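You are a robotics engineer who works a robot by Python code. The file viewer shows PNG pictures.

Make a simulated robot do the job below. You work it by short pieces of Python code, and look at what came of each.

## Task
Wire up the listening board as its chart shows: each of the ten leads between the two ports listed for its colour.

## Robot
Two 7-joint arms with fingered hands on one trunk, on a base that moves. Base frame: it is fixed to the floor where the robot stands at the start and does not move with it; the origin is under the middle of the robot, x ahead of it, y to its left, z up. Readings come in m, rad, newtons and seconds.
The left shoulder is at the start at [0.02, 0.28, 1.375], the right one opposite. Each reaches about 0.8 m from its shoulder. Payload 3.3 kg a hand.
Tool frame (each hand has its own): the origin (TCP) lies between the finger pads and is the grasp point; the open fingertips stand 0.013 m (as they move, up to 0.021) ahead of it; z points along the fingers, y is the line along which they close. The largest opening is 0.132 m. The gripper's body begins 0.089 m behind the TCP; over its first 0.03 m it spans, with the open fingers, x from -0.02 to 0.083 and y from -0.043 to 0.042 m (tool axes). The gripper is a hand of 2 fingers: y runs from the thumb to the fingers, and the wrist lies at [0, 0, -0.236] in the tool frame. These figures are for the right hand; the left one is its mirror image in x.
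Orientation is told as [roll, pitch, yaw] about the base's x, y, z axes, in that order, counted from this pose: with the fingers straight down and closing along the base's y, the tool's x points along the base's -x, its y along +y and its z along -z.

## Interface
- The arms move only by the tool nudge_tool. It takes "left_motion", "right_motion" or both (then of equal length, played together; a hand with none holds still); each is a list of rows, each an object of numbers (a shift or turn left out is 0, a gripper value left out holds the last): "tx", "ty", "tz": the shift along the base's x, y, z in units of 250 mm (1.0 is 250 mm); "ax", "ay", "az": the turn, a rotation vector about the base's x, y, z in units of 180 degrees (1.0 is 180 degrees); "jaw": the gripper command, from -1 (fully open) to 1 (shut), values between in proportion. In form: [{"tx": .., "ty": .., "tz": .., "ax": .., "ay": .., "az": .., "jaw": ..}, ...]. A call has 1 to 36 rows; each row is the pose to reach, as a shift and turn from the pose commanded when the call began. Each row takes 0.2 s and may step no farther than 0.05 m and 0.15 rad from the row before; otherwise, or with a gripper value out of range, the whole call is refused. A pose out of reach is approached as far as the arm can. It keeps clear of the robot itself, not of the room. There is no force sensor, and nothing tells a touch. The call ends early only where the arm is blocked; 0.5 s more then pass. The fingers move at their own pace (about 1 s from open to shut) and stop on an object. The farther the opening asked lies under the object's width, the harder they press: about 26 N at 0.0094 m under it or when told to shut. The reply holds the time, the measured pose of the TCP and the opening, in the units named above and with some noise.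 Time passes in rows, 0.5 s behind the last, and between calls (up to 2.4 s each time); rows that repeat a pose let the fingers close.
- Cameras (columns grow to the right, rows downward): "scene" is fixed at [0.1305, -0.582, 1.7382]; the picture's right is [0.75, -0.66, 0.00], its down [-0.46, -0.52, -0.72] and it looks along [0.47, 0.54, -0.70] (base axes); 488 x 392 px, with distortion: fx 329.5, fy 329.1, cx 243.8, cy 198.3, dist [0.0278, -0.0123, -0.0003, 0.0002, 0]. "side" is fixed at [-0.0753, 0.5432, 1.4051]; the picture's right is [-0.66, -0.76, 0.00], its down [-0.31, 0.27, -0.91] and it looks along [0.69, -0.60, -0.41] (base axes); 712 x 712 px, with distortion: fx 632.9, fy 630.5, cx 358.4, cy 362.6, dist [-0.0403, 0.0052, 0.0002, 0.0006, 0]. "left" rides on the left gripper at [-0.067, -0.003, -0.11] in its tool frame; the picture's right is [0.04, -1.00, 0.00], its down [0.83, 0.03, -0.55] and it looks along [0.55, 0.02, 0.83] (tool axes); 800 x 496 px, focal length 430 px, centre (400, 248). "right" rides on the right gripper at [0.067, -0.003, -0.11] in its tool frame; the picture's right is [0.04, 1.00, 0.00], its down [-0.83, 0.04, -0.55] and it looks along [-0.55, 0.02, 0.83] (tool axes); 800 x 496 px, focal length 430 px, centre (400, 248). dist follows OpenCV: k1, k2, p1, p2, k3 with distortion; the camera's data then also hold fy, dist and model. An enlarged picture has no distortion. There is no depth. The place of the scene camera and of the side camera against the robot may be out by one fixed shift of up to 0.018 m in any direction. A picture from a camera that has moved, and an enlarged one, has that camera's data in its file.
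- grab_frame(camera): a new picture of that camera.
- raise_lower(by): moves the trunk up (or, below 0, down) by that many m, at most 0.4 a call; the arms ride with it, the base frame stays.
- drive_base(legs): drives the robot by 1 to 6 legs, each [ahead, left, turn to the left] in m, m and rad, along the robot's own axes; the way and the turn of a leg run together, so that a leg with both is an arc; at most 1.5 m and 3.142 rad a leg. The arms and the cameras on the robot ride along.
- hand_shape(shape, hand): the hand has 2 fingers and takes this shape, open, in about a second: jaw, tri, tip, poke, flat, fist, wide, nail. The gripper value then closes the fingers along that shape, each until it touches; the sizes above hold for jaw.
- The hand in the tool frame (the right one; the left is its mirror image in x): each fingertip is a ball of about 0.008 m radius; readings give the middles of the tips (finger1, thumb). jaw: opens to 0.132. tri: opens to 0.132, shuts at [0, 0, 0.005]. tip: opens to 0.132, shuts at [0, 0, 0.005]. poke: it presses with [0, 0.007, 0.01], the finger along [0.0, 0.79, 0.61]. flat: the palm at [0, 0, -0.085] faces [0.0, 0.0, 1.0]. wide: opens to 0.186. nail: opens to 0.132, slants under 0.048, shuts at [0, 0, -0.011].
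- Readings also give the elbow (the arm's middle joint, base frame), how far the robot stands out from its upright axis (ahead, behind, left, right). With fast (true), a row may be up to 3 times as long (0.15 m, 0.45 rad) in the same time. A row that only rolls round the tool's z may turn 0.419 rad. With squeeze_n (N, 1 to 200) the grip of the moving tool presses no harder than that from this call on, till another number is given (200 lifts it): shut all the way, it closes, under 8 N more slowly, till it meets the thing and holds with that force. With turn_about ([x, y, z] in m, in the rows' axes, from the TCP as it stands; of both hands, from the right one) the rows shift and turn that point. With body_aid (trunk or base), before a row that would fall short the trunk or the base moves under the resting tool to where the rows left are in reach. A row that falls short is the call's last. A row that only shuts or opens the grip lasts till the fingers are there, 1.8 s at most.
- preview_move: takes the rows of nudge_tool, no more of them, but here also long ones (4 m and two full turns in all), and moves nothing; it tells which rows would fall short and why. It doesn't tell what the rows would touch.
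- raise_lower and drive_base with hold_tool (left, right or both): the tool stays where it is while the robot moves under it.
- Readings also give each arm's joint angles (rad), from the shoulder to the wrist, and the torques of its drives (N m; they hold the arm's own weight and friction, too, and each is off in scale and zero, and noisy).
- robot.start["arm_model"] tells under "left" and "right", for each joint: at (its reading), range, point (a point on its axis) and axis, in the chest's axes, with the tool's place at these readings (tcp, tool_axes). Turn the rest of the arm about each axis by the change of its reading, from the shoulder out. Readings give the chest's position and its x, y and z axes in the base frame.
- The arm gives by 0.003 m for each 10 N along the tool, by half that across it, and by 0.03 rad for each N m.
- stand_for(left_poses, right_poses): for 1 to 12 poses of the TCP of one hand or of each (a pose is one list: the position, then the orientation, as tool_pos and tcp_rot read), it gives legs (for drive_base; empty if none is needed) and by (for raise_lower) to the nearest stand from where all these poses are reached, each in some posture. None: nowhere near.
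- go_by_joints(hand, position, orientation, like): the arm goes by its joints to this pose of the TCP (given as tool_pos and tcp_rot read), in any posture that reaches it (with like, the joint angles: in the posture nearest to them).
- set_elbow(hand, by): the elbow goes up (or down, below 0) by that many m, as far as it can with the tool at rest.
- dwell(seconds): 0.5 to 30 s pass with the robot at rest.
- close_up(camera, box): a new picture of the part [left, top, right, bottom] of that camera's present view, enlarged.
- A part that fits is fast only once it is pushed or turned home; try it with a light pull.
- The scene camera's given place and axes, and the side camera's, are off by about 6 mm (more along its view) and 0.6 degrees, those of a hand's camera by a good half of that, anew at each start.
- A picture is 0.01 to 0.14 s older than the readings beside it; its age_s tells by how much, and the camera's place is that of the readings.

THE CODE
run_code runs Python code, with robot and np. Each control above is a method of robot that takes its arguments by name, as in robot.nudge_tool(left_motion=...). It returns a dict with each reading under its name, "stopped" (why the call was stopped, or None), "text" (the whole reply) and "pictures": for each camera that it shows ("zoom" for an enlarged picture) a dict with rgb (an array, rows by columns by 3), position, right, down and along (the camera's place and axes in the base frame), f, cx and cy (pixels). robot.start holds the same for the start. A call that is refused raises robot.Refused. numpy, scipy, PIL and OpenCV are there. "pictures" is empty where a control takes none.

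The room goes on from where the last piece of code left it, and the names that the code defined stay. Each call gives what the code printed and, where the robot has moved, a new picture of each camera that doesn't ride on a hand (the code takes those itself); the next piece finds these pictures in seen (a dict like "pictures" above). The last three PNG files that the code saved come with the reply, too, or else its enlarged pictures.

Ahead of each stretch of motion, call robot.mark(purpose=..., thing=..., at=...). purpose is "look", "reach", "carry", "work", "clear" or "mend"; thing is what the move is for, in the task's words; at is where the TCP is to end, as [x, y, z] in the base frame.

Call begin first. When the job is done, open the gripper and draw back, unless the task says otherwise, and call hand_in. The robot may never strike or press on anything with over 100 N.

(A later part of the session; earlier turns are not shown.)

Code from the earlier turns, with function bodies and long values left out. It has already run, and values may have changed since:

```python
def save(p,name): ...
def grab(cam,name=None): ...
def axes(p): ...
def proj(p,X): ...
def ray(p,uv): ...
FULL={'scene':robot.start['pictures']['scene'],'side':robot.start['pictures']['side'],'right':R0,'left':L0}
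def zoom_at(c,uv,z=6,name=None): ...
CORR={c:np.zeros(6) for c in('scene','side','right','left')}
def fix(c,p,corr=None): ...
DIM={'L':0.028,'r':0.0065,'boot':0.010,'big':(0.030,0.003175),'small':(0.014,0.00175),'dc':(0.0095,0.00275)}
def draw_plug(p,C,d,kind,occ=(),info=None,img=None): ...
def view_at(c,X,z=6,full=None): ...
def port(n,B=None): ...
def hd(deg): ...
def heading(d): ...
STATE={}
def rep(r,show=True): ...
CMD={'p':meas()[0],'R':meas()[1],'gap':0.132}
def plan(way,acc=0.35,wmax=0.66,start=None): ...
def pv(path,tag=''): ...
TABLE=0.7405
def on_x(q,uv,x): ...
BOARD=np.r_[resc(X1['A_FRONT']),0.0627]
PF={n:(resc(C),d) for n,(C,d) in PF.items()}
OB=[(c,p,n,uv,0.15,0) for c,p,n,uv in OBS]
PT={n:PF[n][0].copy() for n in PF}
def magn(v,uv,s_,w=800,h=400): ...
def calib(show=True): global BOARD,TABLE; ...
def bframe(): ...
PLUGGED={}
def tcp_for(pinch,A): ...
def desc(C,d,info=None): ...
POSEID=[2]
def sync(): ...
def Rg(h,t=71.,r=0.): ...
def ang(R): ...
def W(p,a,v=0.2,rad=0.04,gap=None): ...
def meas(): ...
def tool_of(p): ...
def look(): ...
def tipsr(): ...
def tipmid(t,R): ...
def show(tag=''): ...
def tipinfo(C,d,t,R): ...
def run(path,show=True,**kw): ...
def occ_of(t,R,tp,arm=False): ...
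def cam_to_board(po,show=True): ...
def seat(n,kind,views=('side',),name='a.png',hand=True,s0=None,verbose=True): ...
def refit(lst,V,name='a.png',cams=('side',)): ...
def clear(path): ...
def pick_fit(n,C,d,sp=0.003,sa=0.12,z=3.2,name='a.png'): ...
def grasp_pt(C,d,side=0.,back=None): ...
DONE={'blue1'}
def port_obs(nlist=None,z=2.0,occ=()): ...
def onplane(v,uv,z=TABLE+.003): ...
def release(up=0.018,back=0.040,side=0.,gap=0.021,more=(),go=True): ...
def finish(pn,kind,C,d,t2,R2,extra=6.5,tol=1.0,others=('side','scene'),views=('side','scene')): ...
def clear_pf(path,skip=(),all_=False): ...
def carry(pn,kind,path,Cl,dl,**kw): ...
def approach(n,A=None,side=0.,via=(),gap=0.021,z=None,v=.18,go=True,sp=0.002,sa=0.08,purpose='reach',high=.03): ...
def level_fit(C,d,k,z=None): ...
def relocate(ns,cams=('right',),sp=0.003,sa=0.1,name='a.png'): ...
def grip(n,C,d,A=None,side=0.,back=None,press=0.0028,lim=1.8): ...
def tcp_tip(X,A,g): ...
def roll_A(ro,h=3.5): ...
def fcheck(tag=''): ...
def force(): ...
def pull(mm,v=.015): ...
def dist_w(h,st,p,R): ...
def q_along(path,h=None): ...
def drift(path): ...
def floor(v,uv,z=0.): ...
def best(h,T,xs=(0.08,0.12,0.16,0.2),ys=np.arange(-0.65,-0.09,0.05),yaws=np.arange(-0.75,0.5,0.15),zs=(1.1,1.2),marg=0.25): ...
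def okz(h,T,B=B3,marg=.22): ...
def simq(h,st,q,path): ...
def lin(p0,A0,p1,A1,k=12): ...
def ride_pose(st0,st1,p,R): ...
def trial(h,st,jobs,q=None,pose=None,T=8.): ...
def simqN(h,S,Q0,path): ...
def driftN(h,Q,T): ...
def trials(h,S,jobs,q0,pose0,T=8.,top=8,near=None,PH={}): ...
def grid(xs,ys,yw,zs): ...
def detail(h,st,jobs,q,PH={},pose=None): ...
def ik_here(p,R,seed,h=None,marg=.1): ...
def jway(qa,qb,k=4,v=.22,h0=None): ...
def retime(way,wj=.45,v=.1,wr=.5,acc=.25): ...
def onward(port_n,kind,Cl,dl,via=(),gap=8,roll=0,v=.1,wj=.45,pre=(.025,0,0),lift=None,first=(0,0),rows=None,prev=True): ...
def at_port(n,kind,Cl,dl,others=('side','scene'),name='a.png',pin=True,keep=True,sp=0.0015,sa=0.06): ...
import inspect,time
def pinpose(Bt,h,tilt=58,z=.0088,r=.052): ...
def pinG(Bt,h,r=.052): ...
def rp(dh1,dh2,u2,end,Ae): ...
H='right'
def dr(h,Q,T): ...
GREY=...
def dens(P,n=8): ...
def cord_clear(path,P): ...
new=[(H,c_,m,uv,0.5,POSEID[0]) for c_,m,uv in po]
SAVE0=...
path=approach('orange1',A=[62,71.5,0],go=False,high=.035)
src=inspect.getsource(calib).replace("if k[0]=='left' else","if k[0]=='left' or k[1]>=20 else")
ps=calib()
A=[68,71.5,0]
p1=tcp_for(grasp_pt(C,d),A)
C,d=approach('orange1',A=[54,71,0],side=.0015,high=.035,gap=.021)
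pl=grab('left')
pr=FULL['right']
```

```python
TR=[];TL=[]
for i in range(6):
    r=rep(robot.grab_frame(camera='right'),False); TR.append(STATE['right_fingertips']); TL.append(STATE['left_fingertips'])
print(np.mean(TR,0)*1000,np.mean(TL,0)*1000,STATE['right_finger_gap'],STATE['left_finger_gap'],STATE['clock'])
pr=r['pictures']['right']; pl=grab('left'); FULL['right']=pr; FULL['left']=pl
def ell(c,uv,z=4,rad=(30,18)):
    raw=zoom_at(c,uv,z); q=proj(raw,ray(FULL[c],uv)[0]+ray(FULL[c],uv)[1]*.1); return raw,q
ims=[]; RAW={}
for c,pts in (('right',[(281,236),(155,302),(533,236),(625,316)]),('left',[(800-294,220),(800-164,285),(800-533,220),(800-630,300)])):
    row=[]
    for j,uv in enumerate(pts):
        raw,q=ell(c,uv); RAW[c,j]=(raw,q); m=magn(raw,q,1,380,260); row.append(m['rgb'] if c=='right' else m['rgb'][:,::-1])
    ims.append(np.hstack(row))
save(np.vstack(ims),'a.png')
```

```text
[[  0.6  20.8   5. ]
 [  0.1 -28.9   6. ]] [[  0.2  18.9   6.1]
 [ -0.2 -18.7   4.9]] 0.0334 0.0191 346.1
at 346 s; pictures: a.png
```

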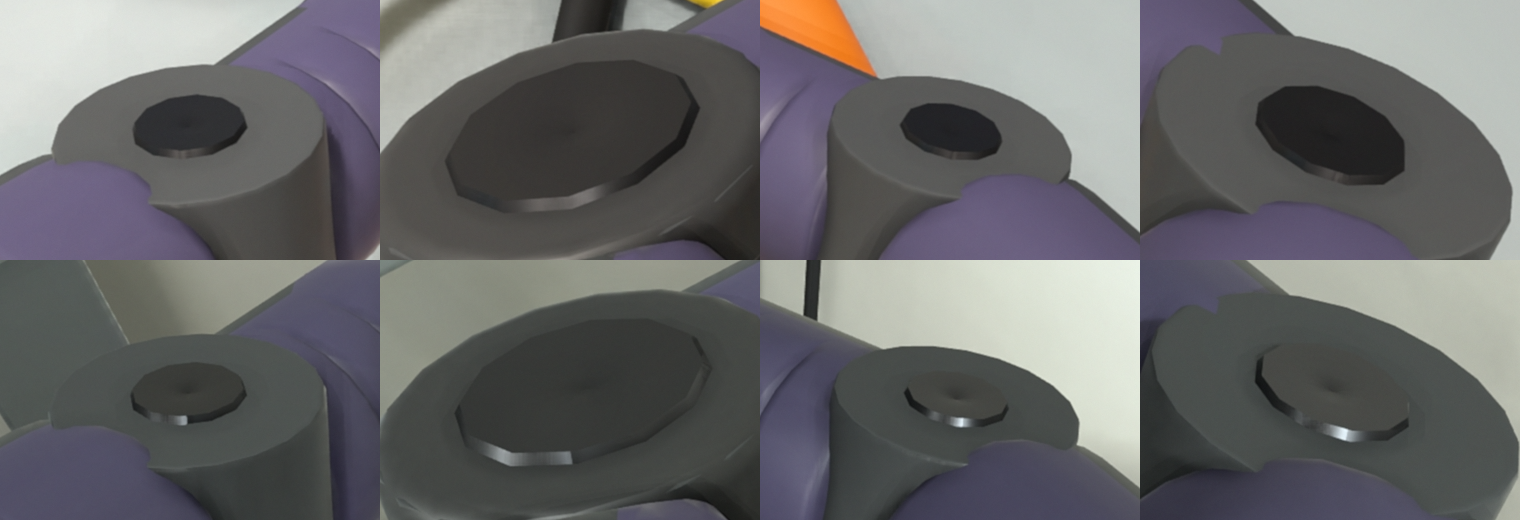

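```python
px={('right',0):(189,123),('right',1):(191,132),('right',2):(191,128),('right',3):(191,133),('left',0):(380-189,129),('left',1):(380-202,125),('left',2):(380-196,135),('left',3):(380-192,128)}
XC=[.0098,.0125,.0092,.0108]; CAP={}
def tool_cam(c,raw,corr=None):
    global H
    H0=H; H=c; t,R=tool_of(raw); H=H0; q=fix(c,raw,corr); q=dict(q); A=axes(q)@R; q['position']=R.T@(q['position']-t); q['right'],q['down'],q['along']=A; return q
for c in ('left','right'):
    for j in range(4):
        raw,q=RAW[c,j]; uv=q+np.array(px[c,j])-[190,130]; tc=tool_cam(c,raw); X=on_x(tc,uv,XC[j]*(1 if c=='right' else -1)); CAP[c,j]=(raw,uv,X); print(c,j,X)
```

```text
left 0 [ -9.8 -28.4 -15.7]
left 1 [-12.5 -45.7 -45.6]
left 2 [ -9.2  33.6 -11.3]
left 3 [-10.8  43.7 -44.1]
right 0 [  9.8 -30.2 -16.9]
right 1 [ 12.5 -47.  -47.3]
right 2 [  9.2  36.4 -12.2]
right 3 [ 10.8  46.3 -45.3]
at 346 s; pictures: none, as the robot has not moved
```

```python
CORR['right'][:3]=[.00055,-.0017,-.0013]
C,d,info=pick_fit('orange1',C,d,sp=.001,sa=.04,z=3.0)
CMD['gap']=.0175
Cl,dl=grip('orange1',C,d,A=[54,71,0],side=.001,back=.007)
print(Cl,dl,STATE[H+'_finger_gap']); save(view_at(H,C,1.0),'a.png')
```

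```text
orange1 C [ 0.777 -0.204  0.746] head 61.9 pitch 0.0 inl [79]/[84] med [0.023]
t 347.4 rows 4 at [ 0.772 -0.212  0.749] [54.  71.4  0.1] err [0.8 2.5 1.6] gap 0.0189 q [ 0.2   0.91 -0.56  1.47 -0.02  0.08  2.46]
down C [ 0.776 -0.202  0.748] head 61.7 pitch -0.7 inl [101]/[103] med [0.021]
tip along -8.0 radial 17.0 up -0.2; tip along -4.9 radial 17.2 up 1.2; 
pad above axis 0.6 pad above table by pose 8.4 7.5
t 348.4 rows 2 at [ 0.769 -0.21   0.75 ] [54.1 71.4  0. ] err [-2.1  3.9  3.4] gap 0.0094 q [ 0.21  0.91 -0.56  1.47 -0.02  0.08  2.46]
held C [ 0.774 -0.201  0.746] head 54.6 pitch 0.2 inl [82]/[83] med [0.024]
tip along -6.5 radial 13.1 up 2.3; tip along -6.2 radial 13.3 up 1.8; 
[ 0.    -0.001  0.011] [ 0.321 -0.01   0.947] 0.0094
at 349 s; pictures: scene, side, b.png, a.png
```

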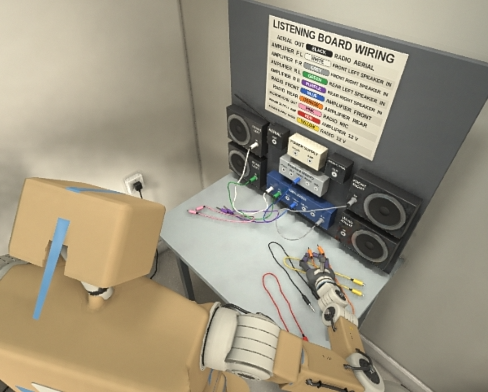

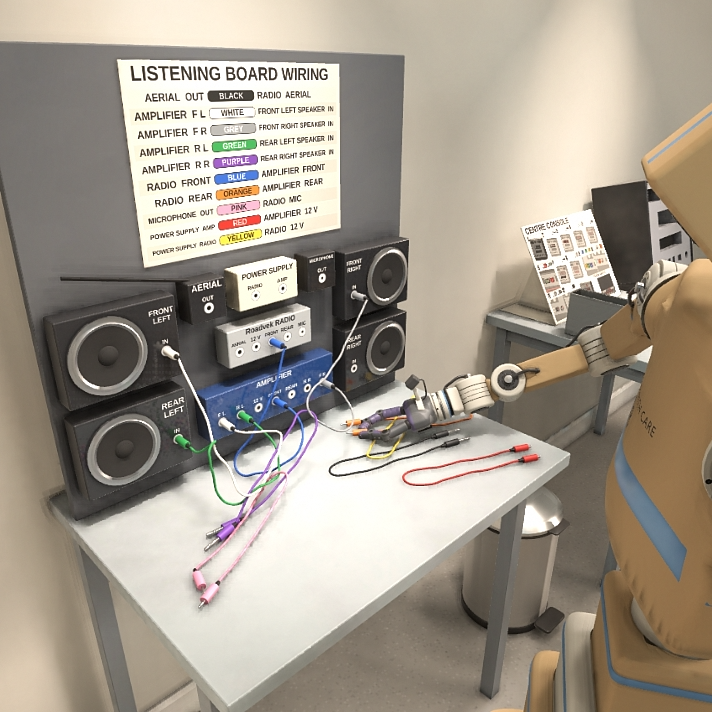

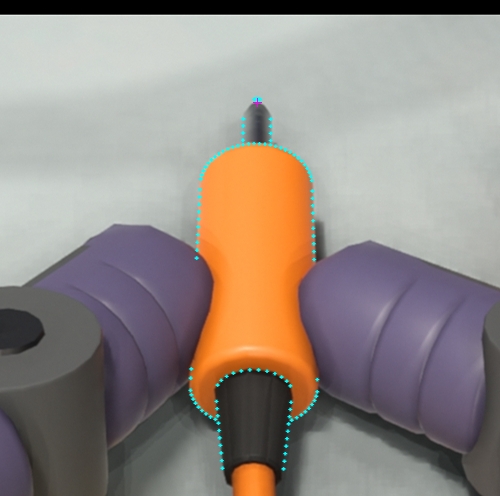

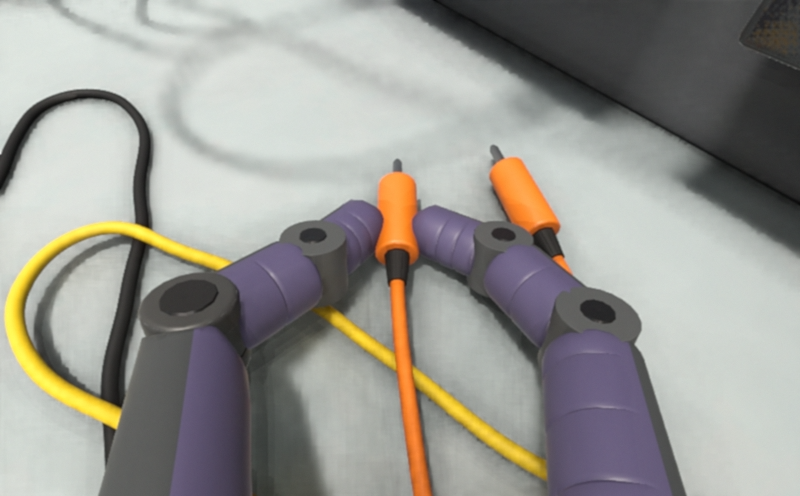

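```python
pn='A_REAR'; kind='small'; print(port(pn))
def pin_cord(path,Cl,dl,kind,P):
    X=dens(P); best=(999,)
    for i,(p,R,g) in enumerate(path):
        for s in np.linspace(-.02,.015+DIM[kind][0],6):
            D=np.linalg.norm(X-(p+R@(Cl+s*dl)),axis=1)-.008; best=min(best,(round(float(D.min()*1000),1),i))
    return best
via=[([.705,-.195,.80],.3),([.672,-.14,.846],.7),([.715,-.112,.852],.95)]
path,ok=onward(pn,kind,Cl,dl,via=via,gap=6,roll=15,lift=.022,first=(-.012,-.003),rows=44,pre=(.018,-.012,.002),wj=.42)
for i in range(0,len(path),3): print(i,path[i][0].round(3),ang(path[i][1]).round(),cord_clear(path[i:i+1],GREY)[:2],pin_cord(path[i:i+1],Cl,dl,kind,GREY)[0])
print(q_along(path)[::6].round(2))
```

```text
[ 0.849 -0.09   0.843]
36 {'board': (32.2, 'T0', 33), 'table': (18.6, 'F0', 0), 'plugs': (12.9, 'T0', 'A_FRONT', 33)} pin (4.3, 35) seated (6.0, 'T0', 'A_FRONT', 1) drift (-0.057, 0.126, array([ 0.56, -0.03, -0.47,  1.33,  0.95, -0.62,  1.77]))
 19 every row is in reach
0 [ 0.77  -0.215  0.753] [54. 71.  0.] (68.5, 'T0') 73.3
3 [ 0.752 -0.214  0.773] [52. 71.  1.] (54.1, 'T0') 50.1
6 [ 0.733 -0.207  0.784] [47. 71.  2.] (46.0, 'T0') 35.1
9 [ 0.714 -0.196  0.796] [41. 71.  4.] (39.6, 'T0') 21.2
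12 [ 0.699 -0.183  0.809] [35. 71.  6.] (34.7, 'T0') 8.9
15 [ 0.69  -0.17   0.821] [29. 71.  7.] (33.7, 'T0') 5.1
18 [ 0.683 -0.157  0.831] [25. 71.  9.] (38.0, 'T0') 12.1
21 [ 0.681 -0.144  0.841] [20. 71. 10.] (38.6, 'F0') 19.7
24 [ 0.688 -0.13   0.848] [14. 71. 12.] (34.5, 'F0') 25.4
27 [ 0.712 -0.117  0.851] [ 8. 71. 14.] (24.1, 'T0') 27.1
30 [ 0.752 -0.109  0.85 ] [ 4. 71. 15.] (16.1, 'T1') 33.5
33 [ 0.791 -0.103  0.847] [ 3. 71. 15.] (-5.4, 'T1') 53.5
[[ 0.21  0.91 -0.56  1.47 -0.02  0.08  2.46]
 [ 0.08  0.95 -0.51  1.75  0.07 -0.18  2.51]
 [ 0.02  0.79 -0.53  2.    0.31 -0.58  2.34]
 [ 0.07  0.49 -0.6   2.08  0.7  -0.77  1.89]
 [ 0.18  0.15 -0.65  2.    1.1  -0.74  1.47]
 [ 0.39 -0.02 -0.58  1.66  1.16 -0.65  1.54]
 [ 0.56 -0.03 -0.47  1.33  0.95 -0.62  1.77]]
at 349 s; pictures: scene, side
```

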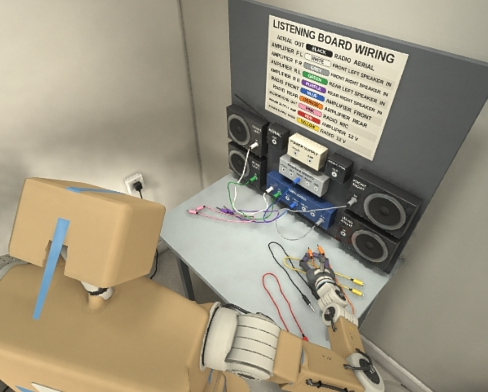

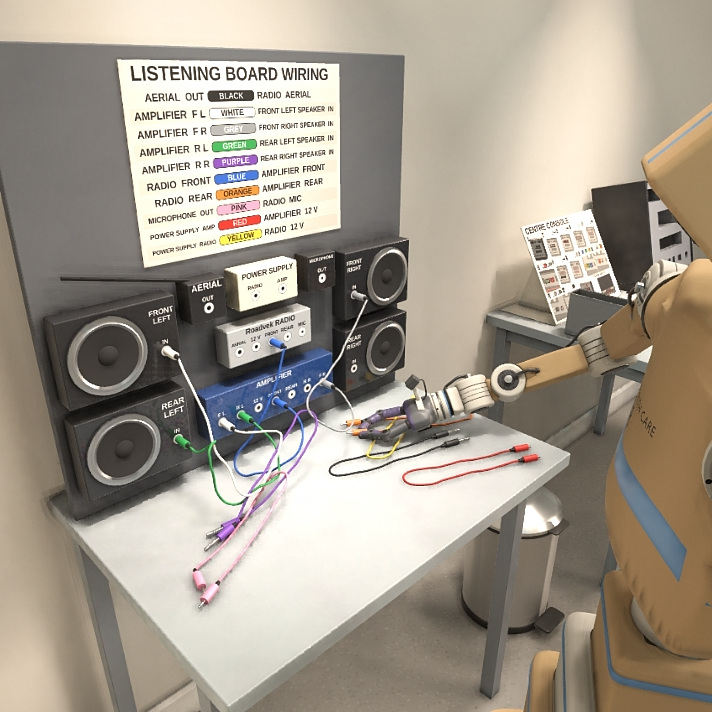

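```python
via=[([.695,-.203,.803],.3),([.666,-.148,.848],.7),([.715,-.112,.852],.95)]
path,ok=onward(pn,kind,Cl,dl,via=via,gap=6,roll=15,lift=.022,first=(-.012,-.003),rows=36,pre=(.018,-.012,.002),wj=.42)
print(pin_cord(path,Cl,dl,kind,GREY),cord_clear(path[:-6],GREY))
if ok: C,d,t2,R2,e1=carry(pn,kind,path,Cl,dl); save(FULL['right'],'b.png')
```

```text
36 {'board': (32.2, 'T0', 33), 'table': (18.9, 'F0', 0), 'plugs': (12.9, 'T0', 'A_FRONT', 33)} pin (4.3, 35) seated (6.0, 'T0', 'A_FRONT', 1) drift (-0.054, 0.126, array([ 0.56, -0.05, -0.45,  1.34,  0.94, -0.61,  1.75]))
 19 every row is in reach
(16.6, 15) (20.7, 'F0', 29, [0.74, -0.149, 0.816])
t 356.4 rows 36 at [ 0.804 -0.093  0.843] [ 2.7 71.1 14.5] err [ 0.8  0.8 -2.2] gap 0.0084 q [ 0.55 -0.06 -0.44  1.35  0.96 -0.6   1.72]
ports ['A_12', 'A_REAR', 'A_RR'] cam shift [ 0.6 -0.6 -1.6 -2.1  0.   0.8] rms 0.4
hand only: gap 4.5 left 1.90 up -1.61 yaw 2.2 pitch 4.0 [70] [72]
joint:     gap 6.1 left 1.64 up -1.27 yaw 2.6 pitch 0.7 [71, 20, 64] [77, 33, 89] [0.023, 0.091, 0.084] | others [(151, [6.1, -1.3, 0.7]), (127, [6.1, -0.7, 2.6])]
tip along -6.8 radial 11.7 up -2.2; tip along -5.1 radial 13.4 up 3.3;
at 359 s; pictures: scene, side, a.png, b.png
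```

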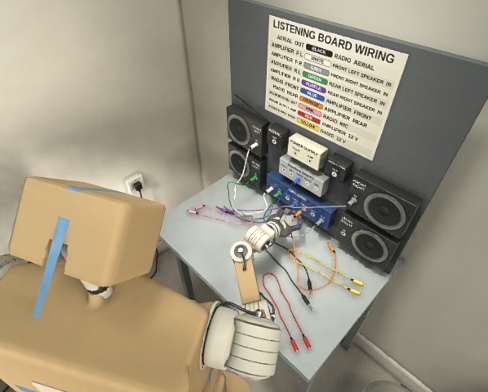

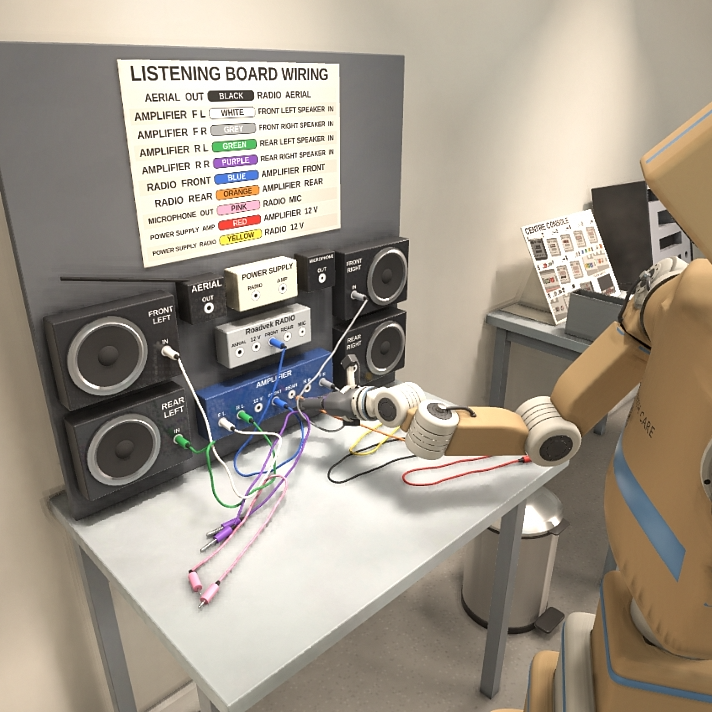

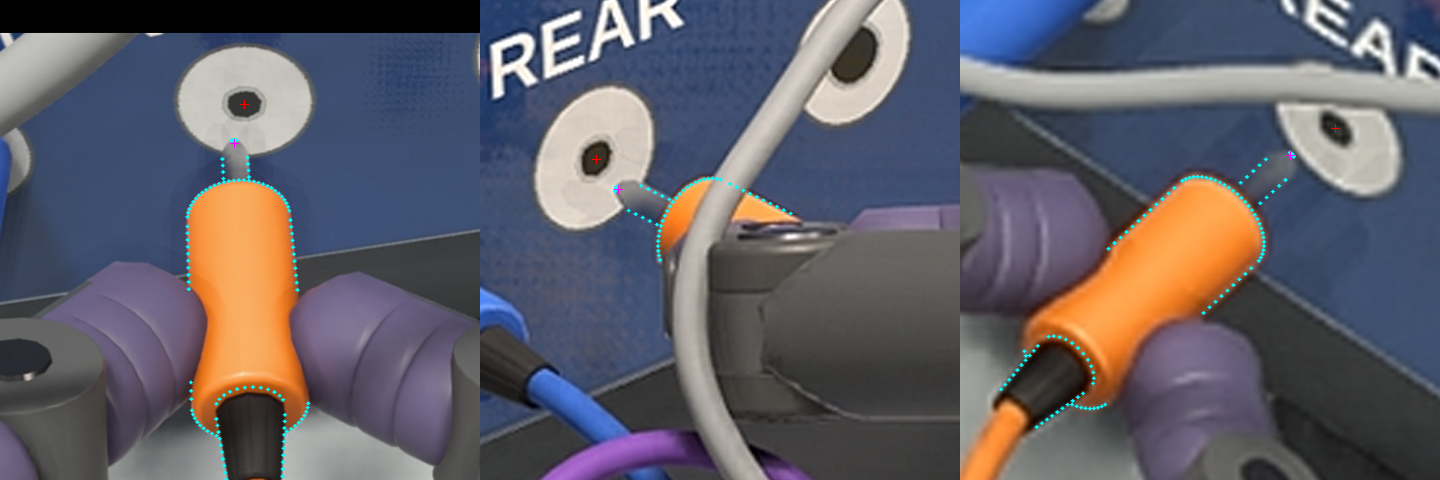

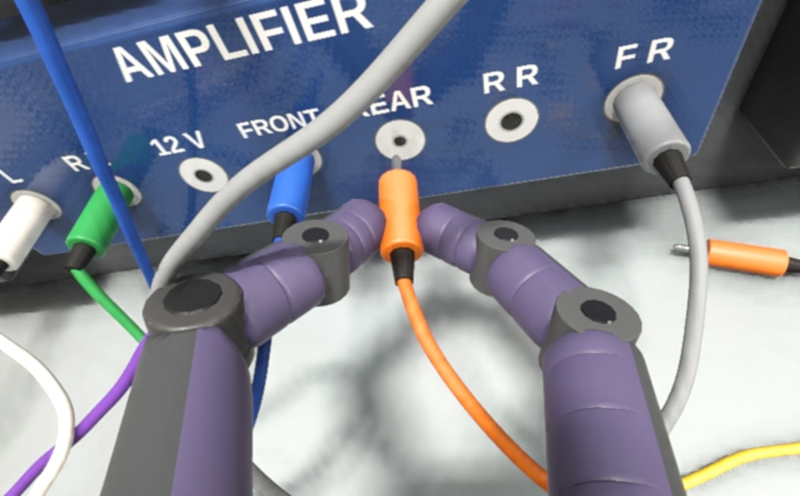

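```python
Cl,dl,ok=finish(pn,kind,C,d,t2,R2,extra=7.0,tol=0.75)
```

```text
{'board': (27.6, 'T0', 2), 'table': (88.8, 'F0', 0), 'plugs': (9.1, 'T0', 'A_FRONT', 2)}
t 360.4 rows 3 at [ 0.807 -0.091  0.844] [ 0.3 70.5 14.5] err [0.  0.5 0.2] gap 0.0084 q [ 0.59 -0.09 -0.43  1.29  1.   -0.59  1.71]
ports ['A_12', 'A_RR'] cam shift [ 2.4 -0.2 -0.8 -3.3 -0.1  1.2] rms 0.3
hand only: gap 1.5 left 0.12 up 0.25 yaw -0.5 pitch 1.2 [67] [72]
joint:     gap 1.6 left 0.10 up 0.36 yaw -0.5 pitch 1.0 [69, 25, 47] [72, 26, 93] [0.017, 0.049, 0.115] | others [(139, [1.6, 0.4, 1.0]), (137, [1.6, 0.4, 1.0])]
tip along -6.7 radial 11.5 up -2.2; tip along -5.2 radial 13.6 up 3.3; 
tip changed in hand by 0.72
{'board': (4.2, 'T0', 4), 'table': (90.3, 'F0', 0), 'plugs': (3.7, 'T0', 'A_FRONT', 4)}
t 362.5 rows 5 at [ 0.826 -0.089  0.845] [ 0.2 69.2 14.7] err [-4.5  0.9  0.3] gap 0.01 q [ 0.64 -0.07 -0.41  1.21  0.92 -0.62  1.78]
A_REAR stands out by mm [-0.4, -0.8, -0.4]
 pic [ 0.826 -0.089  0.845] [ 0.2 69.3 14.8] err [-4.5  1.1  0.4] tips [[11.8, 4.6], [-10.3, 3.9]]
at 363 s; pictures: scene, side, b.png, a.png
```

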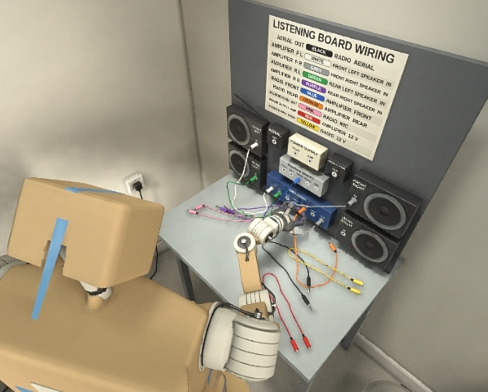

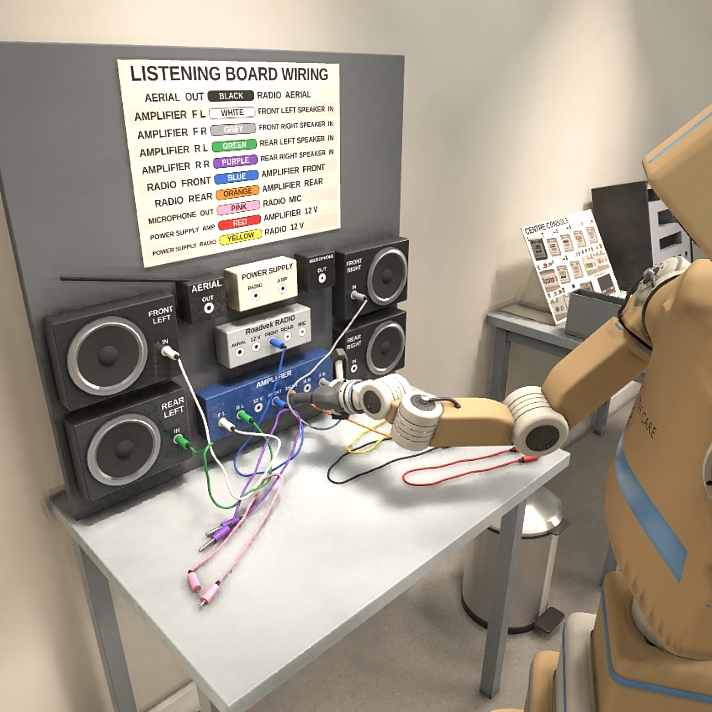

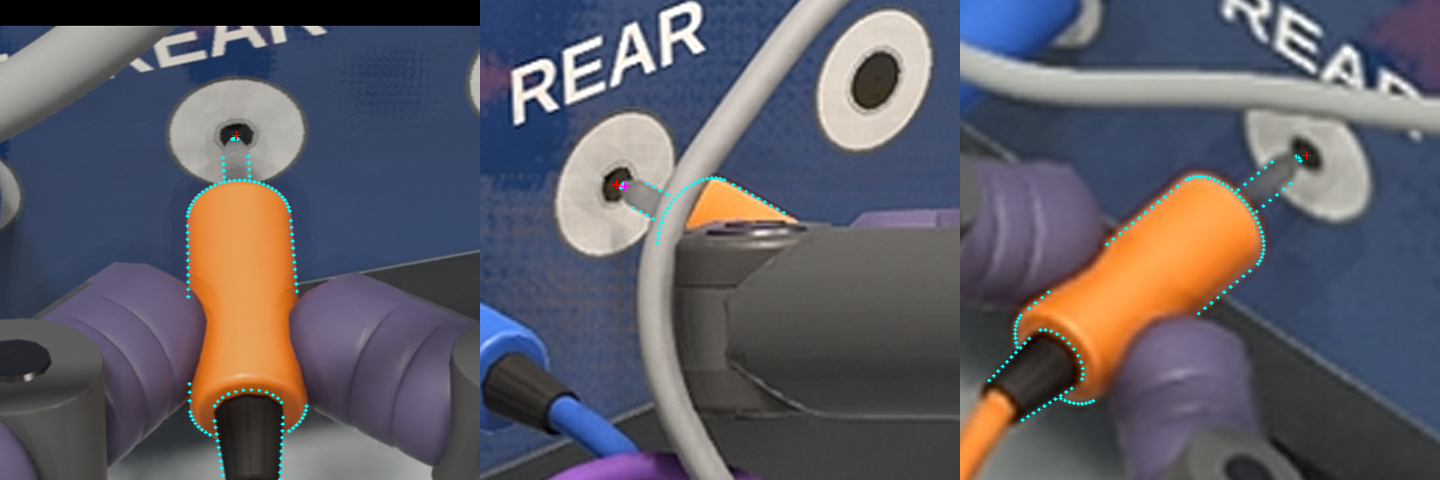

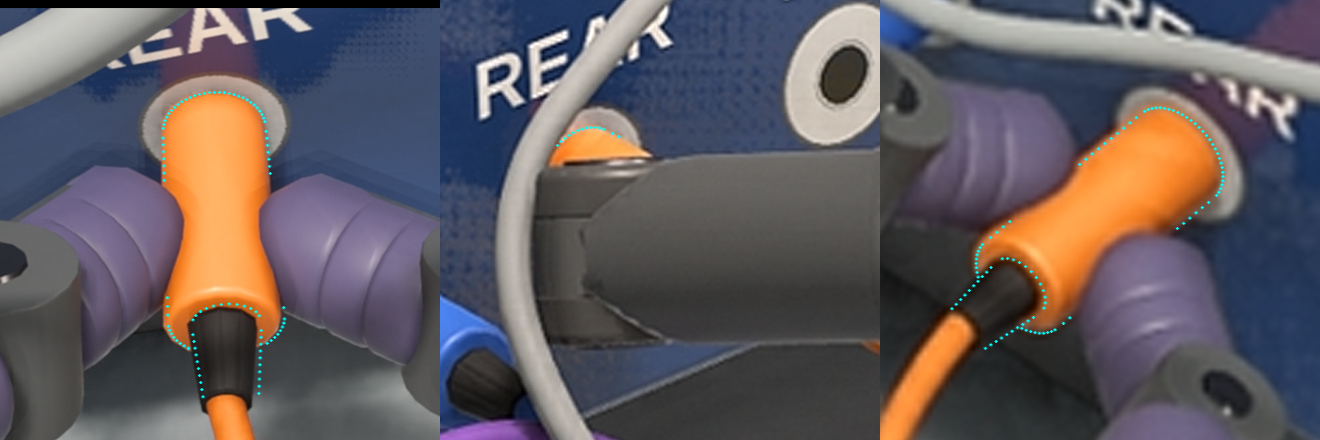

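```python
DONE.add('orange1')
for c in ('side','scene'): FULL[c]=grab(c)
Vs=fix('scene',zoom_at('scene',(325,255),4)); save(Vs,'a.png'); p,t,R=look(); save(p,'b.png')
```

```text
at 363 s; pictures: a.png, b.png
```

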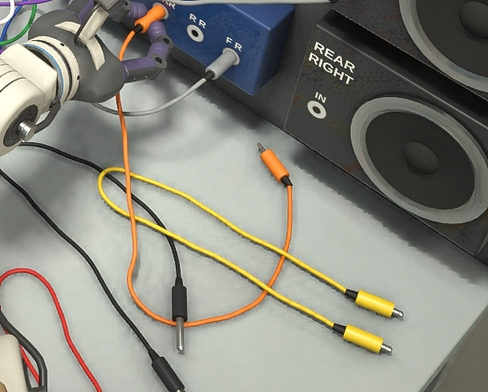

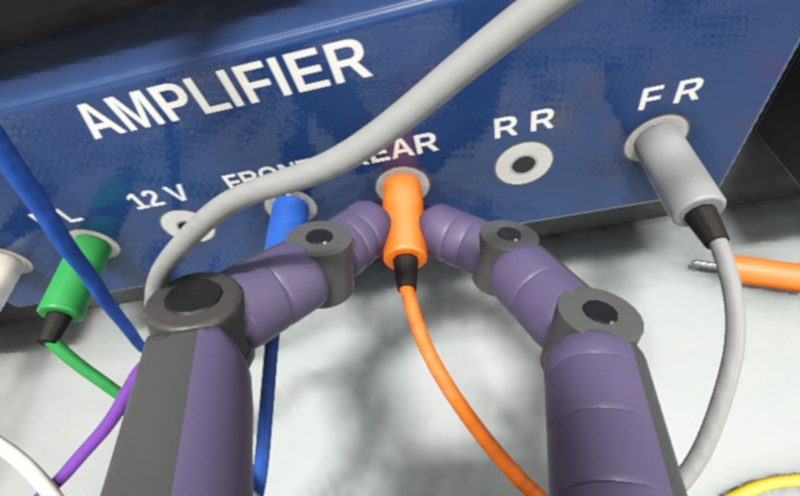

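```python
refit([('orange2',(274,166),(259,144)),('black2',(179,302),(181,353))],Vs,cams=('scene',))
C,d=PF['orange2']
for h in (heading(d),70,60,50,40):
    A=[h,71.5,0]; p1=tcp_for(grasp_pt(C,d),A); print(round(h),clear([(p1,Rg(*A),.021),(p1+[0,0,.02],Rg(*A),.021)]),clear_pf([(p1,Rg(*A),.021)],['orange2']))
print('orange',[onplane(Vs,uv)[:2].round(3).tolist() for uv in [(290,187),(289,230),(278,270),(255,303),(210,320),(165,321),(138,300),(130,270)]])
print('yellow',[onplane(Vs,uv)[:2].round(3).tolist() for uv in [(345,292),(285,255),(200,207),(125,172),(100,185),(130,215),(200,252),(270,290),(332,326)]])
```

```text
orange2 C [ 0.857 -0.239  0.746] head 70.6 pitch -0.2 inl [27]/[113] med [0.224] off face 0.001
black2 C [ 0.68  -0.276  0.746] head -137.9 pitch 0.1 inl [58]/[103] med [0.113] off face 0.18
71 {'board': (-11.0, 'F2', 1), 'table': (0.3, 'T0', 0), 'plugs': (86.1, 'T0', 'A_FR', 1)} [(16.1, 'flange', 'yellow2', 0), (24.3, 'flange', 'yellow1', 0)]
70 {'board': (-11.0, 'F2', 1), 'table': (0.3, 'T0', 0), 'plugs': (86.0, 'T0', 'A_FR', 1)} [(16.2, 'flange', 'yellow2', 0), (23.7, 'flange', 'yellow1', 0)]
60 {'board': (-11.0, 'F2', 1), 'table': (0.3, 'T0', 0), 'plugs': (84.2, 'T0', 'A_FR', 1)} [(16.5, 'palm', 'yellow2', 0), (16.8, 'flange', 'yellow1', 0)]
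50 {'board': (-10.7, 'F1', 1), 'table': (0.3, 'T0', 0), 'plugs': (81.6, 'T0', 'A_FR', 1)} [(17.7, 'palm', 'yellow2', 0), (21.1, 'flange', 'yellow1', 0)]
40 {'board': (-6.7, 'F1', 1), 'table': (0.3, 'T0', 0), 'plugs': (76.6, 'T1', 'A_FR', 1)} [(25.5, 'palm', 'yellow2', 0), (34.7, 'flange', 'yellow1', 0)]
orange [[0.851, -0.262], [0.812, -0.29], [0.772, -0.309], [0.731, -0.317], [0.689, -0.302], [0.66, -0.278], [0.658, -0.249], [0.675, -0.224]]
yellow [[0.797, -0.361], [0.788, -0.304], [0.772, -0.222], [0.75, -0.15], [0.722, -0.145], [0.718, -0.186], [0.735, -0.253], [0.751, -0.317], [0.762, -0.373]]
at 363 s; pictures: a.png
```

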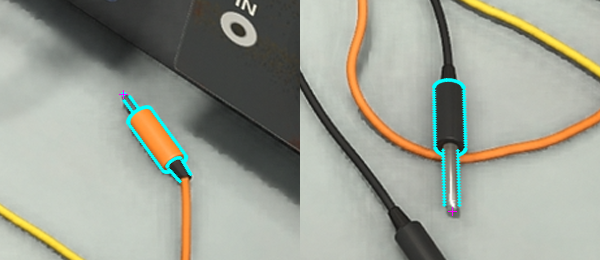

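```python
C,d=PF['orange2']
for h in (45,40,35,30):
    A=[h,71.5,0]; p1=tcp_for(grasp_pt(C,d,0,.002),A); print(h,[clear([(p1-bk*hd(h)+[0,0,up],Rg(*A),.028)])['board'][:2] for bk,up in ((0,0),(0,.006),(.015,.01),(.035,.018),(.05,.025))])
A=[38,71.5,0]; p1=tcp_for(grasp_pt(C,d,0,.002),A); ph=p1-.045*hd(38)+[0,0,.02]
b,M=bframe()
more=[W([.70,-.115,.866],[5,71,10],v=.15,rad=.04),W([.69,-.23,.86],[22,71,3],v=.17,rad=.05),W(ph-.035*hd(38)+[0,0,.03],A,v=.16,rad=.03,gap=.028),W(ph,A,v=.08)]
path=release(up=.012,back=.045,side=-.008,more=more,go=False); print(len(path),clear(path[3:]),clear_pf(path)); Q=q_along(path); print(Q[::5].round(2))
for i in range(3,len(path),3): print(i,path[i][0].round(3),cord_clear(path[i:i+1],GREY)[:2])
pv(path+[(p1,Rg(*A),.028)])
```

```text
45 [(8.3, 'F2'), (3.1, 'F1'), (3.4, 'F1'), (7.2, 'F0'), (14.2, 'F0')]
40 [(9.7, 'F1'), (3.9, 'F1'), (7.1, 'F1'), (11.3, 'F0'), (19.9, 'F0')]
35 [(11.6, 'F1'), (6.5, 'F1'), (10.0, 'F1'), (15.6, 'F0'), (23.7, 'F0')]
30 [(14.4, 'F1'), (9.1, 'F1'), (12.3, 'F0'), (18.4, 'F0'), (27.3, 'F0')]
lag 4.4 {'board': (7.8, 'T0', 0), 'table': (20.3, 'T0', 17), 'plugs': (2.8, 'T0', 'A_FRONT', 0)}
19 {'board': (15.1, 'T0', 0), 'table': (20.3, 'T0', 15), 'plugs': (5.2, 'T0', 'A_FRONT', 0)} [(24.9, 'F0', 'orange2', 18), (34.3, 'F2', 'yellow2', 18)]
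[[ 0.64 -0.07 -0.41  1.21  0.92 -0.62  1.78]
 [ 0.6  -0.07 -0.44  1.3   1.   -0.64  1.72]
 [ 0.24  0.14 -0.64  2.04  1.27 -0.77  1.25]
 [-0.03  1.11 -0.49  1.88  0.29 -0.4   2.62]]
3 [ 0.82  -0.091  0.847] (-8.6, 'T2')
6 [ 0.758 -0.105  0.859] (6.2, 'T1')
9 [ 0.696 -0.161  0.864] (51.0, 'T0')
12 [ 0.72  -0.248  0.842] (68.6, 'T0')
15 [ 0.789 -0.287  0.798] (91.4, 'T0')
18 [ 0.817 -0.272  0.77 ] (89.1, 'T1')
 20 every row is in reach
at 363 s; pictures: scene, side
```

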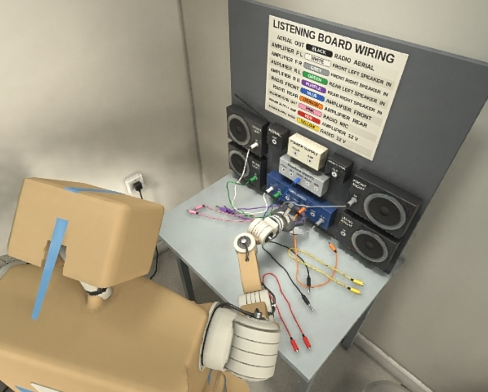

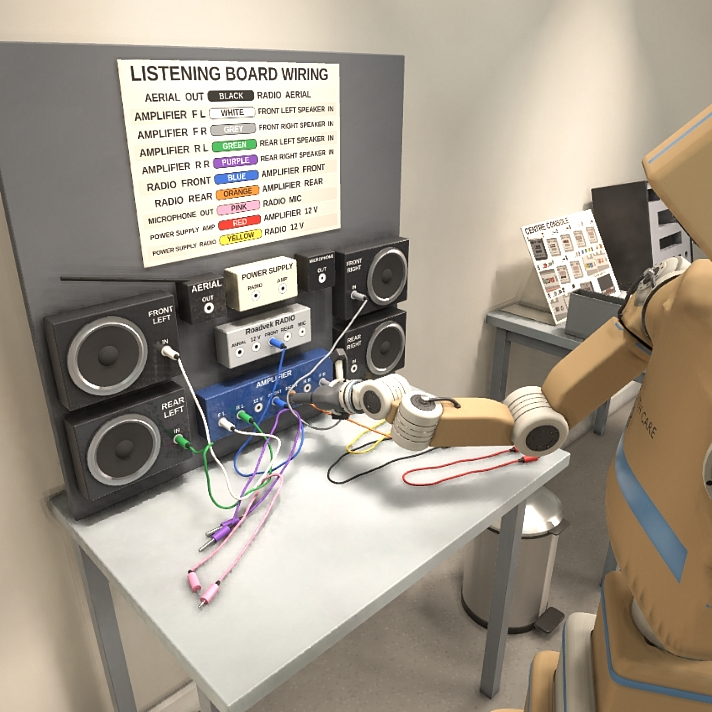

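```python
PLUGGED['A_REAR']='orange'
path=release(up=.012,back=.045,side=-.008,more=[W([.705,-.125,.866],[7,71,10],v=.13)],go=False)
robot.mark(purpose='clear',thing='orange plug, seated',at=[float(x) for x in path[-1][0]]); run(path)
for c in ('side','scene'): FULL[c]=grab(c)
seat('A_REAR','small',views=('side','scene'),name='b.png',hand=False); relocate(['orange2'],cams=('scene',),sp=.002,sa=.08); look(); save(FULL['right'],'c.png')
```

```text
lag 4.4 {'board': (7.8, 'T0', 0), 'table': (90.1, 'F0', 0), 'plugs': (2.0, 'F0', 'A_REAR', 2)}
t 366.3 rows 11 at [ 0.704 -0.127  0.868] [ 7.2 70.7 10.2] err [-1.1 -2.   2.4] gap 0.0224 q [ 0.28 -0.11 -0.53  1.91  1.24 -0.64  1.18]
A_REAR stands out by mm [-0.5, -0.3]
orange2 C [ 0.857 -0.239  0.746] head 70.6 pitch -0.1 inl [38]/[110] med [0.176]
at 366 s; pictures: scene, side, b.png, a.png, c.png
```

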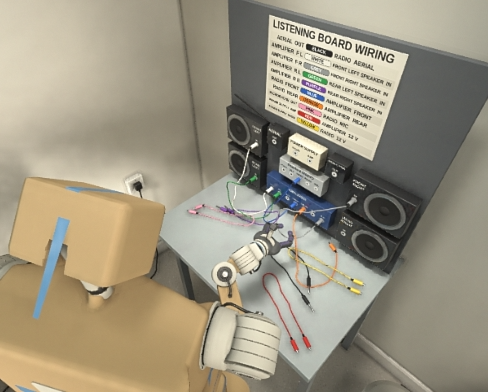

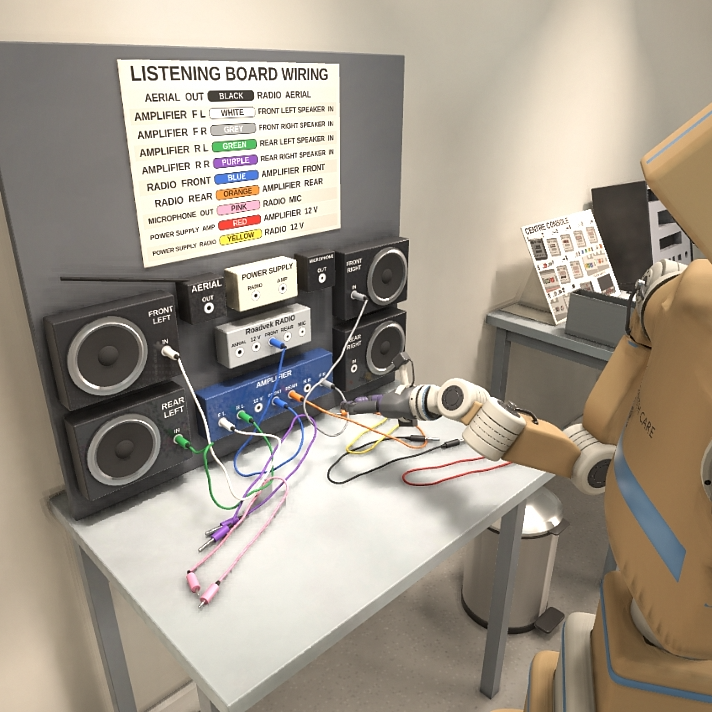

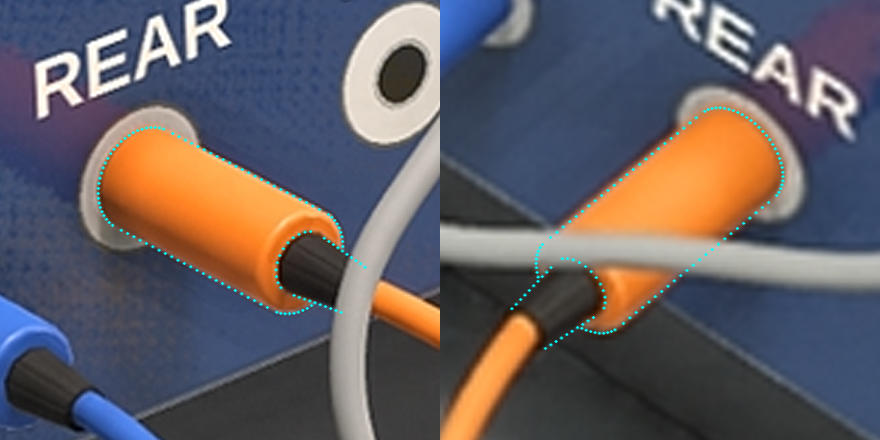

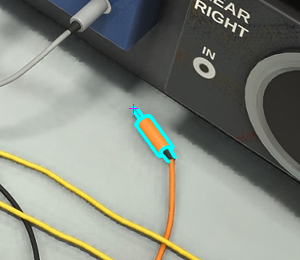

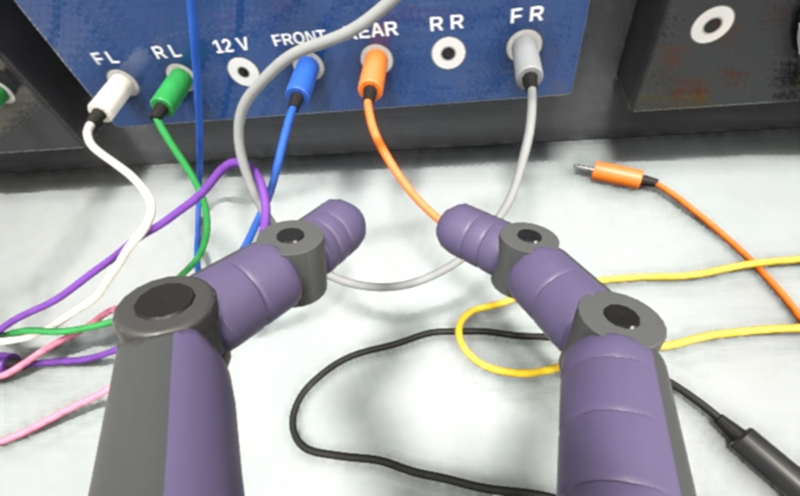

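```python
p,t,R=look(); occ=occ_of(t,R,tipsr()); po=port_obs(occ=occ,z=3); mvv,x=cam_to_board(po); POSEID[0]+=1; OB.extend([(H,c_,m,uv,0.4,POSEID[0]) for c_,m,uv in po])
relocate(['orange2'],cams=('right','scene'),sp=.002,sa=.08,name='b.png')
C,d=PF['orange2']; A=[40,71.5,0]; p1=tcp_for(grasp_pt(C,d,0,.002),A); ph=p1-.040*hd(40)+[0,0,.018]; t,R=sync()
path=plan([W([.695,-.23,.858],[22,71,3],v=.15,rad=.05),W(ph-.035*hd(40)+[0,0,.03],A,v=.15,rad=.03,gap=.026),W(ph,A,v=.08)]); print(len(path),clear(path),clear_pf(path),cord_clear(path,GREY)); ok=pv(path+[(p1,Rg(*A),.026)])
if ok:
    robot.mark(purpose='reach',thing='orange lead, second plug',at=[float(x) for x in p1]); run(path)
    for c in ('side','scene'): FULL[c]=grab(c)
    C,d,info=pick_fit('orange2',C,d,sp=.002,sa=.08,z=3.2); t,R=show(); save(FULL['right'],'c.png')
```

```text
ports ['A_12', 'A_RR', 'S_RR'] cam shift [ 0.   0.9 -1.1 -1.8  0.1  0.5] rms 0.1
orange2 C [ 0.858 -0.24   0.746] head 71.1 pitch 0.1 inl [84, 7]/[86, 32] med [0.012, 0.43]
12 {'board': (14.0, 'F0', 11), 'table': (18.3, 'T0', 11), 'plugs': (90.3, 'T0', 'A_FR', 6)} [(19.7, 'F0', 'orange2', 11), (33.8, 'F2', 'yellow2', 11)] (45.7, 'F0', 0, [0.736, -0.145, 0.814])
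 13 every row is in reach
t 369.7 rows 12 at [ 0.825 -0.269  0.766] [40.  71.4  0.1] err [ 1.8  1.8 -2.1] gap 0.0258 q [ 0.12  0.88 -0.34  1.47 -0.03 -0.07  2.46]
orange2 C [ 0.858 -0.239  0.746] head 71.0 pitch 0.2 inl [91]/[93] med [0.02]
 pic [ 0.824 -0.27   0.765] [39.9 71.7  0.1] err [ 0.9  1.2 -2.3] tips [[21.0, 4.9], [-20.5, 3.5]]
at 370 s; pictures: scene, side, b.png, a.png, c.png
```

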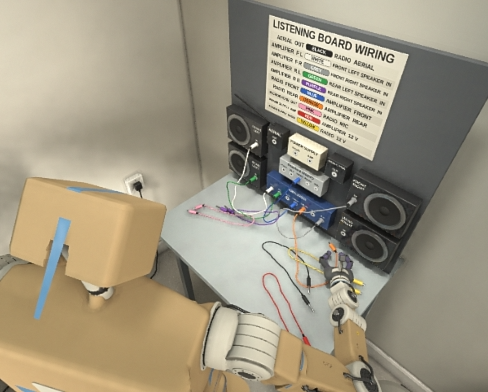

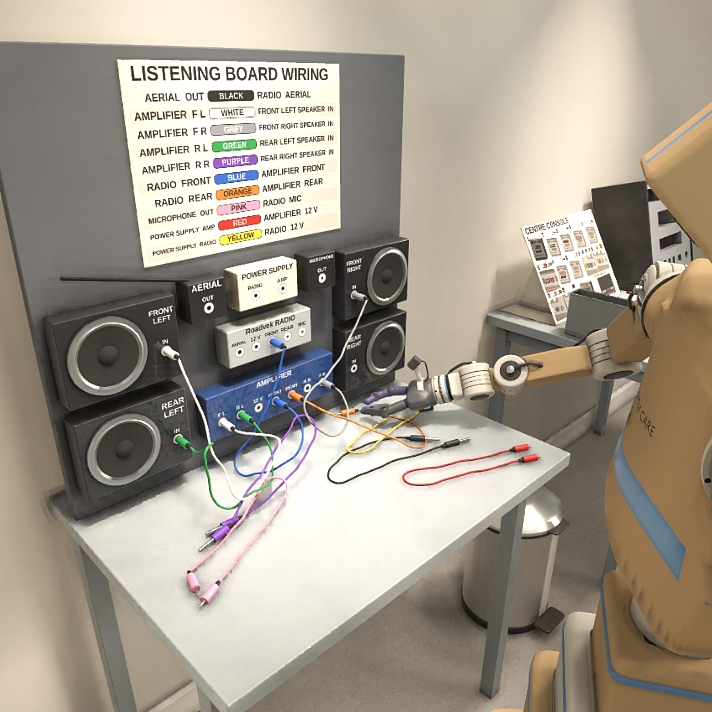

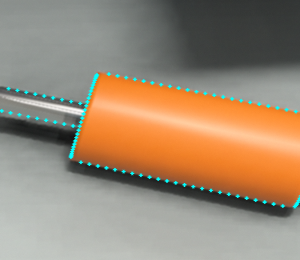

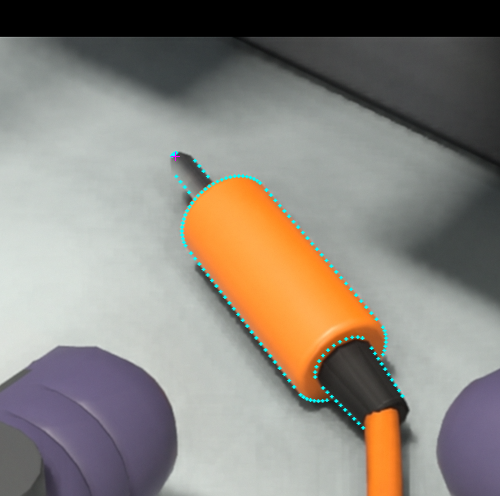

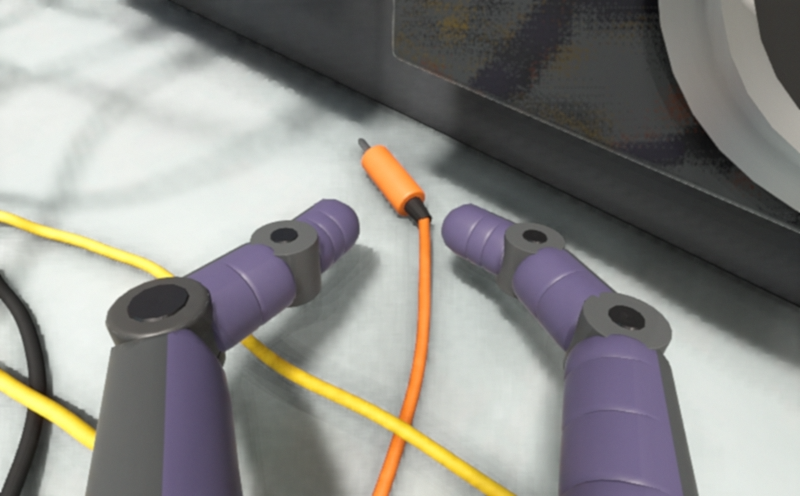

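```python
t,R=sync(); A=[46,71.5,0]; G=grasp_pt(C,d,0,.004)-[0,0,.0028]; p1=tcp_for(G,A)
path=plan([W(p1-.020*d+[0,0,.008],[45,71.5,0],v=.06,rad=.008),W(p1-.004*d+[0,0,.004],A,v=.04,rad=.003),W(p1,A,v=.025)]); c=clear(path); print(c,clear_pf(path))
if c['board'][0]>4 and pv(path):
    run(path); C1,d1,info,t,R,v,occ=level_fit(C,d,'small'); print('down',desc(C1,d1,info)); tipinfo(C1,d1,t,R); tm=tipmid(t,R); print('pad above axis',round((tm-C1)[2]*1000,1),round((tm[2]-TABLE)*1000,1),round((tipmid(*meas())[2]-TABLE)*1000,1))
    save(draw_plug(view_at(H,C1,1.6),C1,d1,'small',occ),'b.png')
```

```text
{'board': (5.7, 'F1', 2), 'table': (-2.5, 'T0', 5), 'plugs': (94.2, 'T1', 'A_FR', 4)} [(4.3, 'F0', 'orange2', 5), (18.8, 'palm', 'yellow2', 5)]
 6 every row is in reach
t 371.4 rows 6 at [ 0.852 -0.246  0.749] [45.9 71.4  0.2] err [-1.2 -0.   2.1] gap 0.0259 q [ 0.35  0.81 -0.43  1.17 -0.17  0.14  2.39]
down C [ 0.856 -0.24   0.746] head 71.1 pitch -0.1 inl [96]/[96] med [0.018]
tip along -13.8 radial 18.8 up 0.5; tip along 2.9 radial 19.3 up 1.8; 
pad above axis 1.2 7.1 8.1
at 371 s; pictures: scene, side, b.png
```

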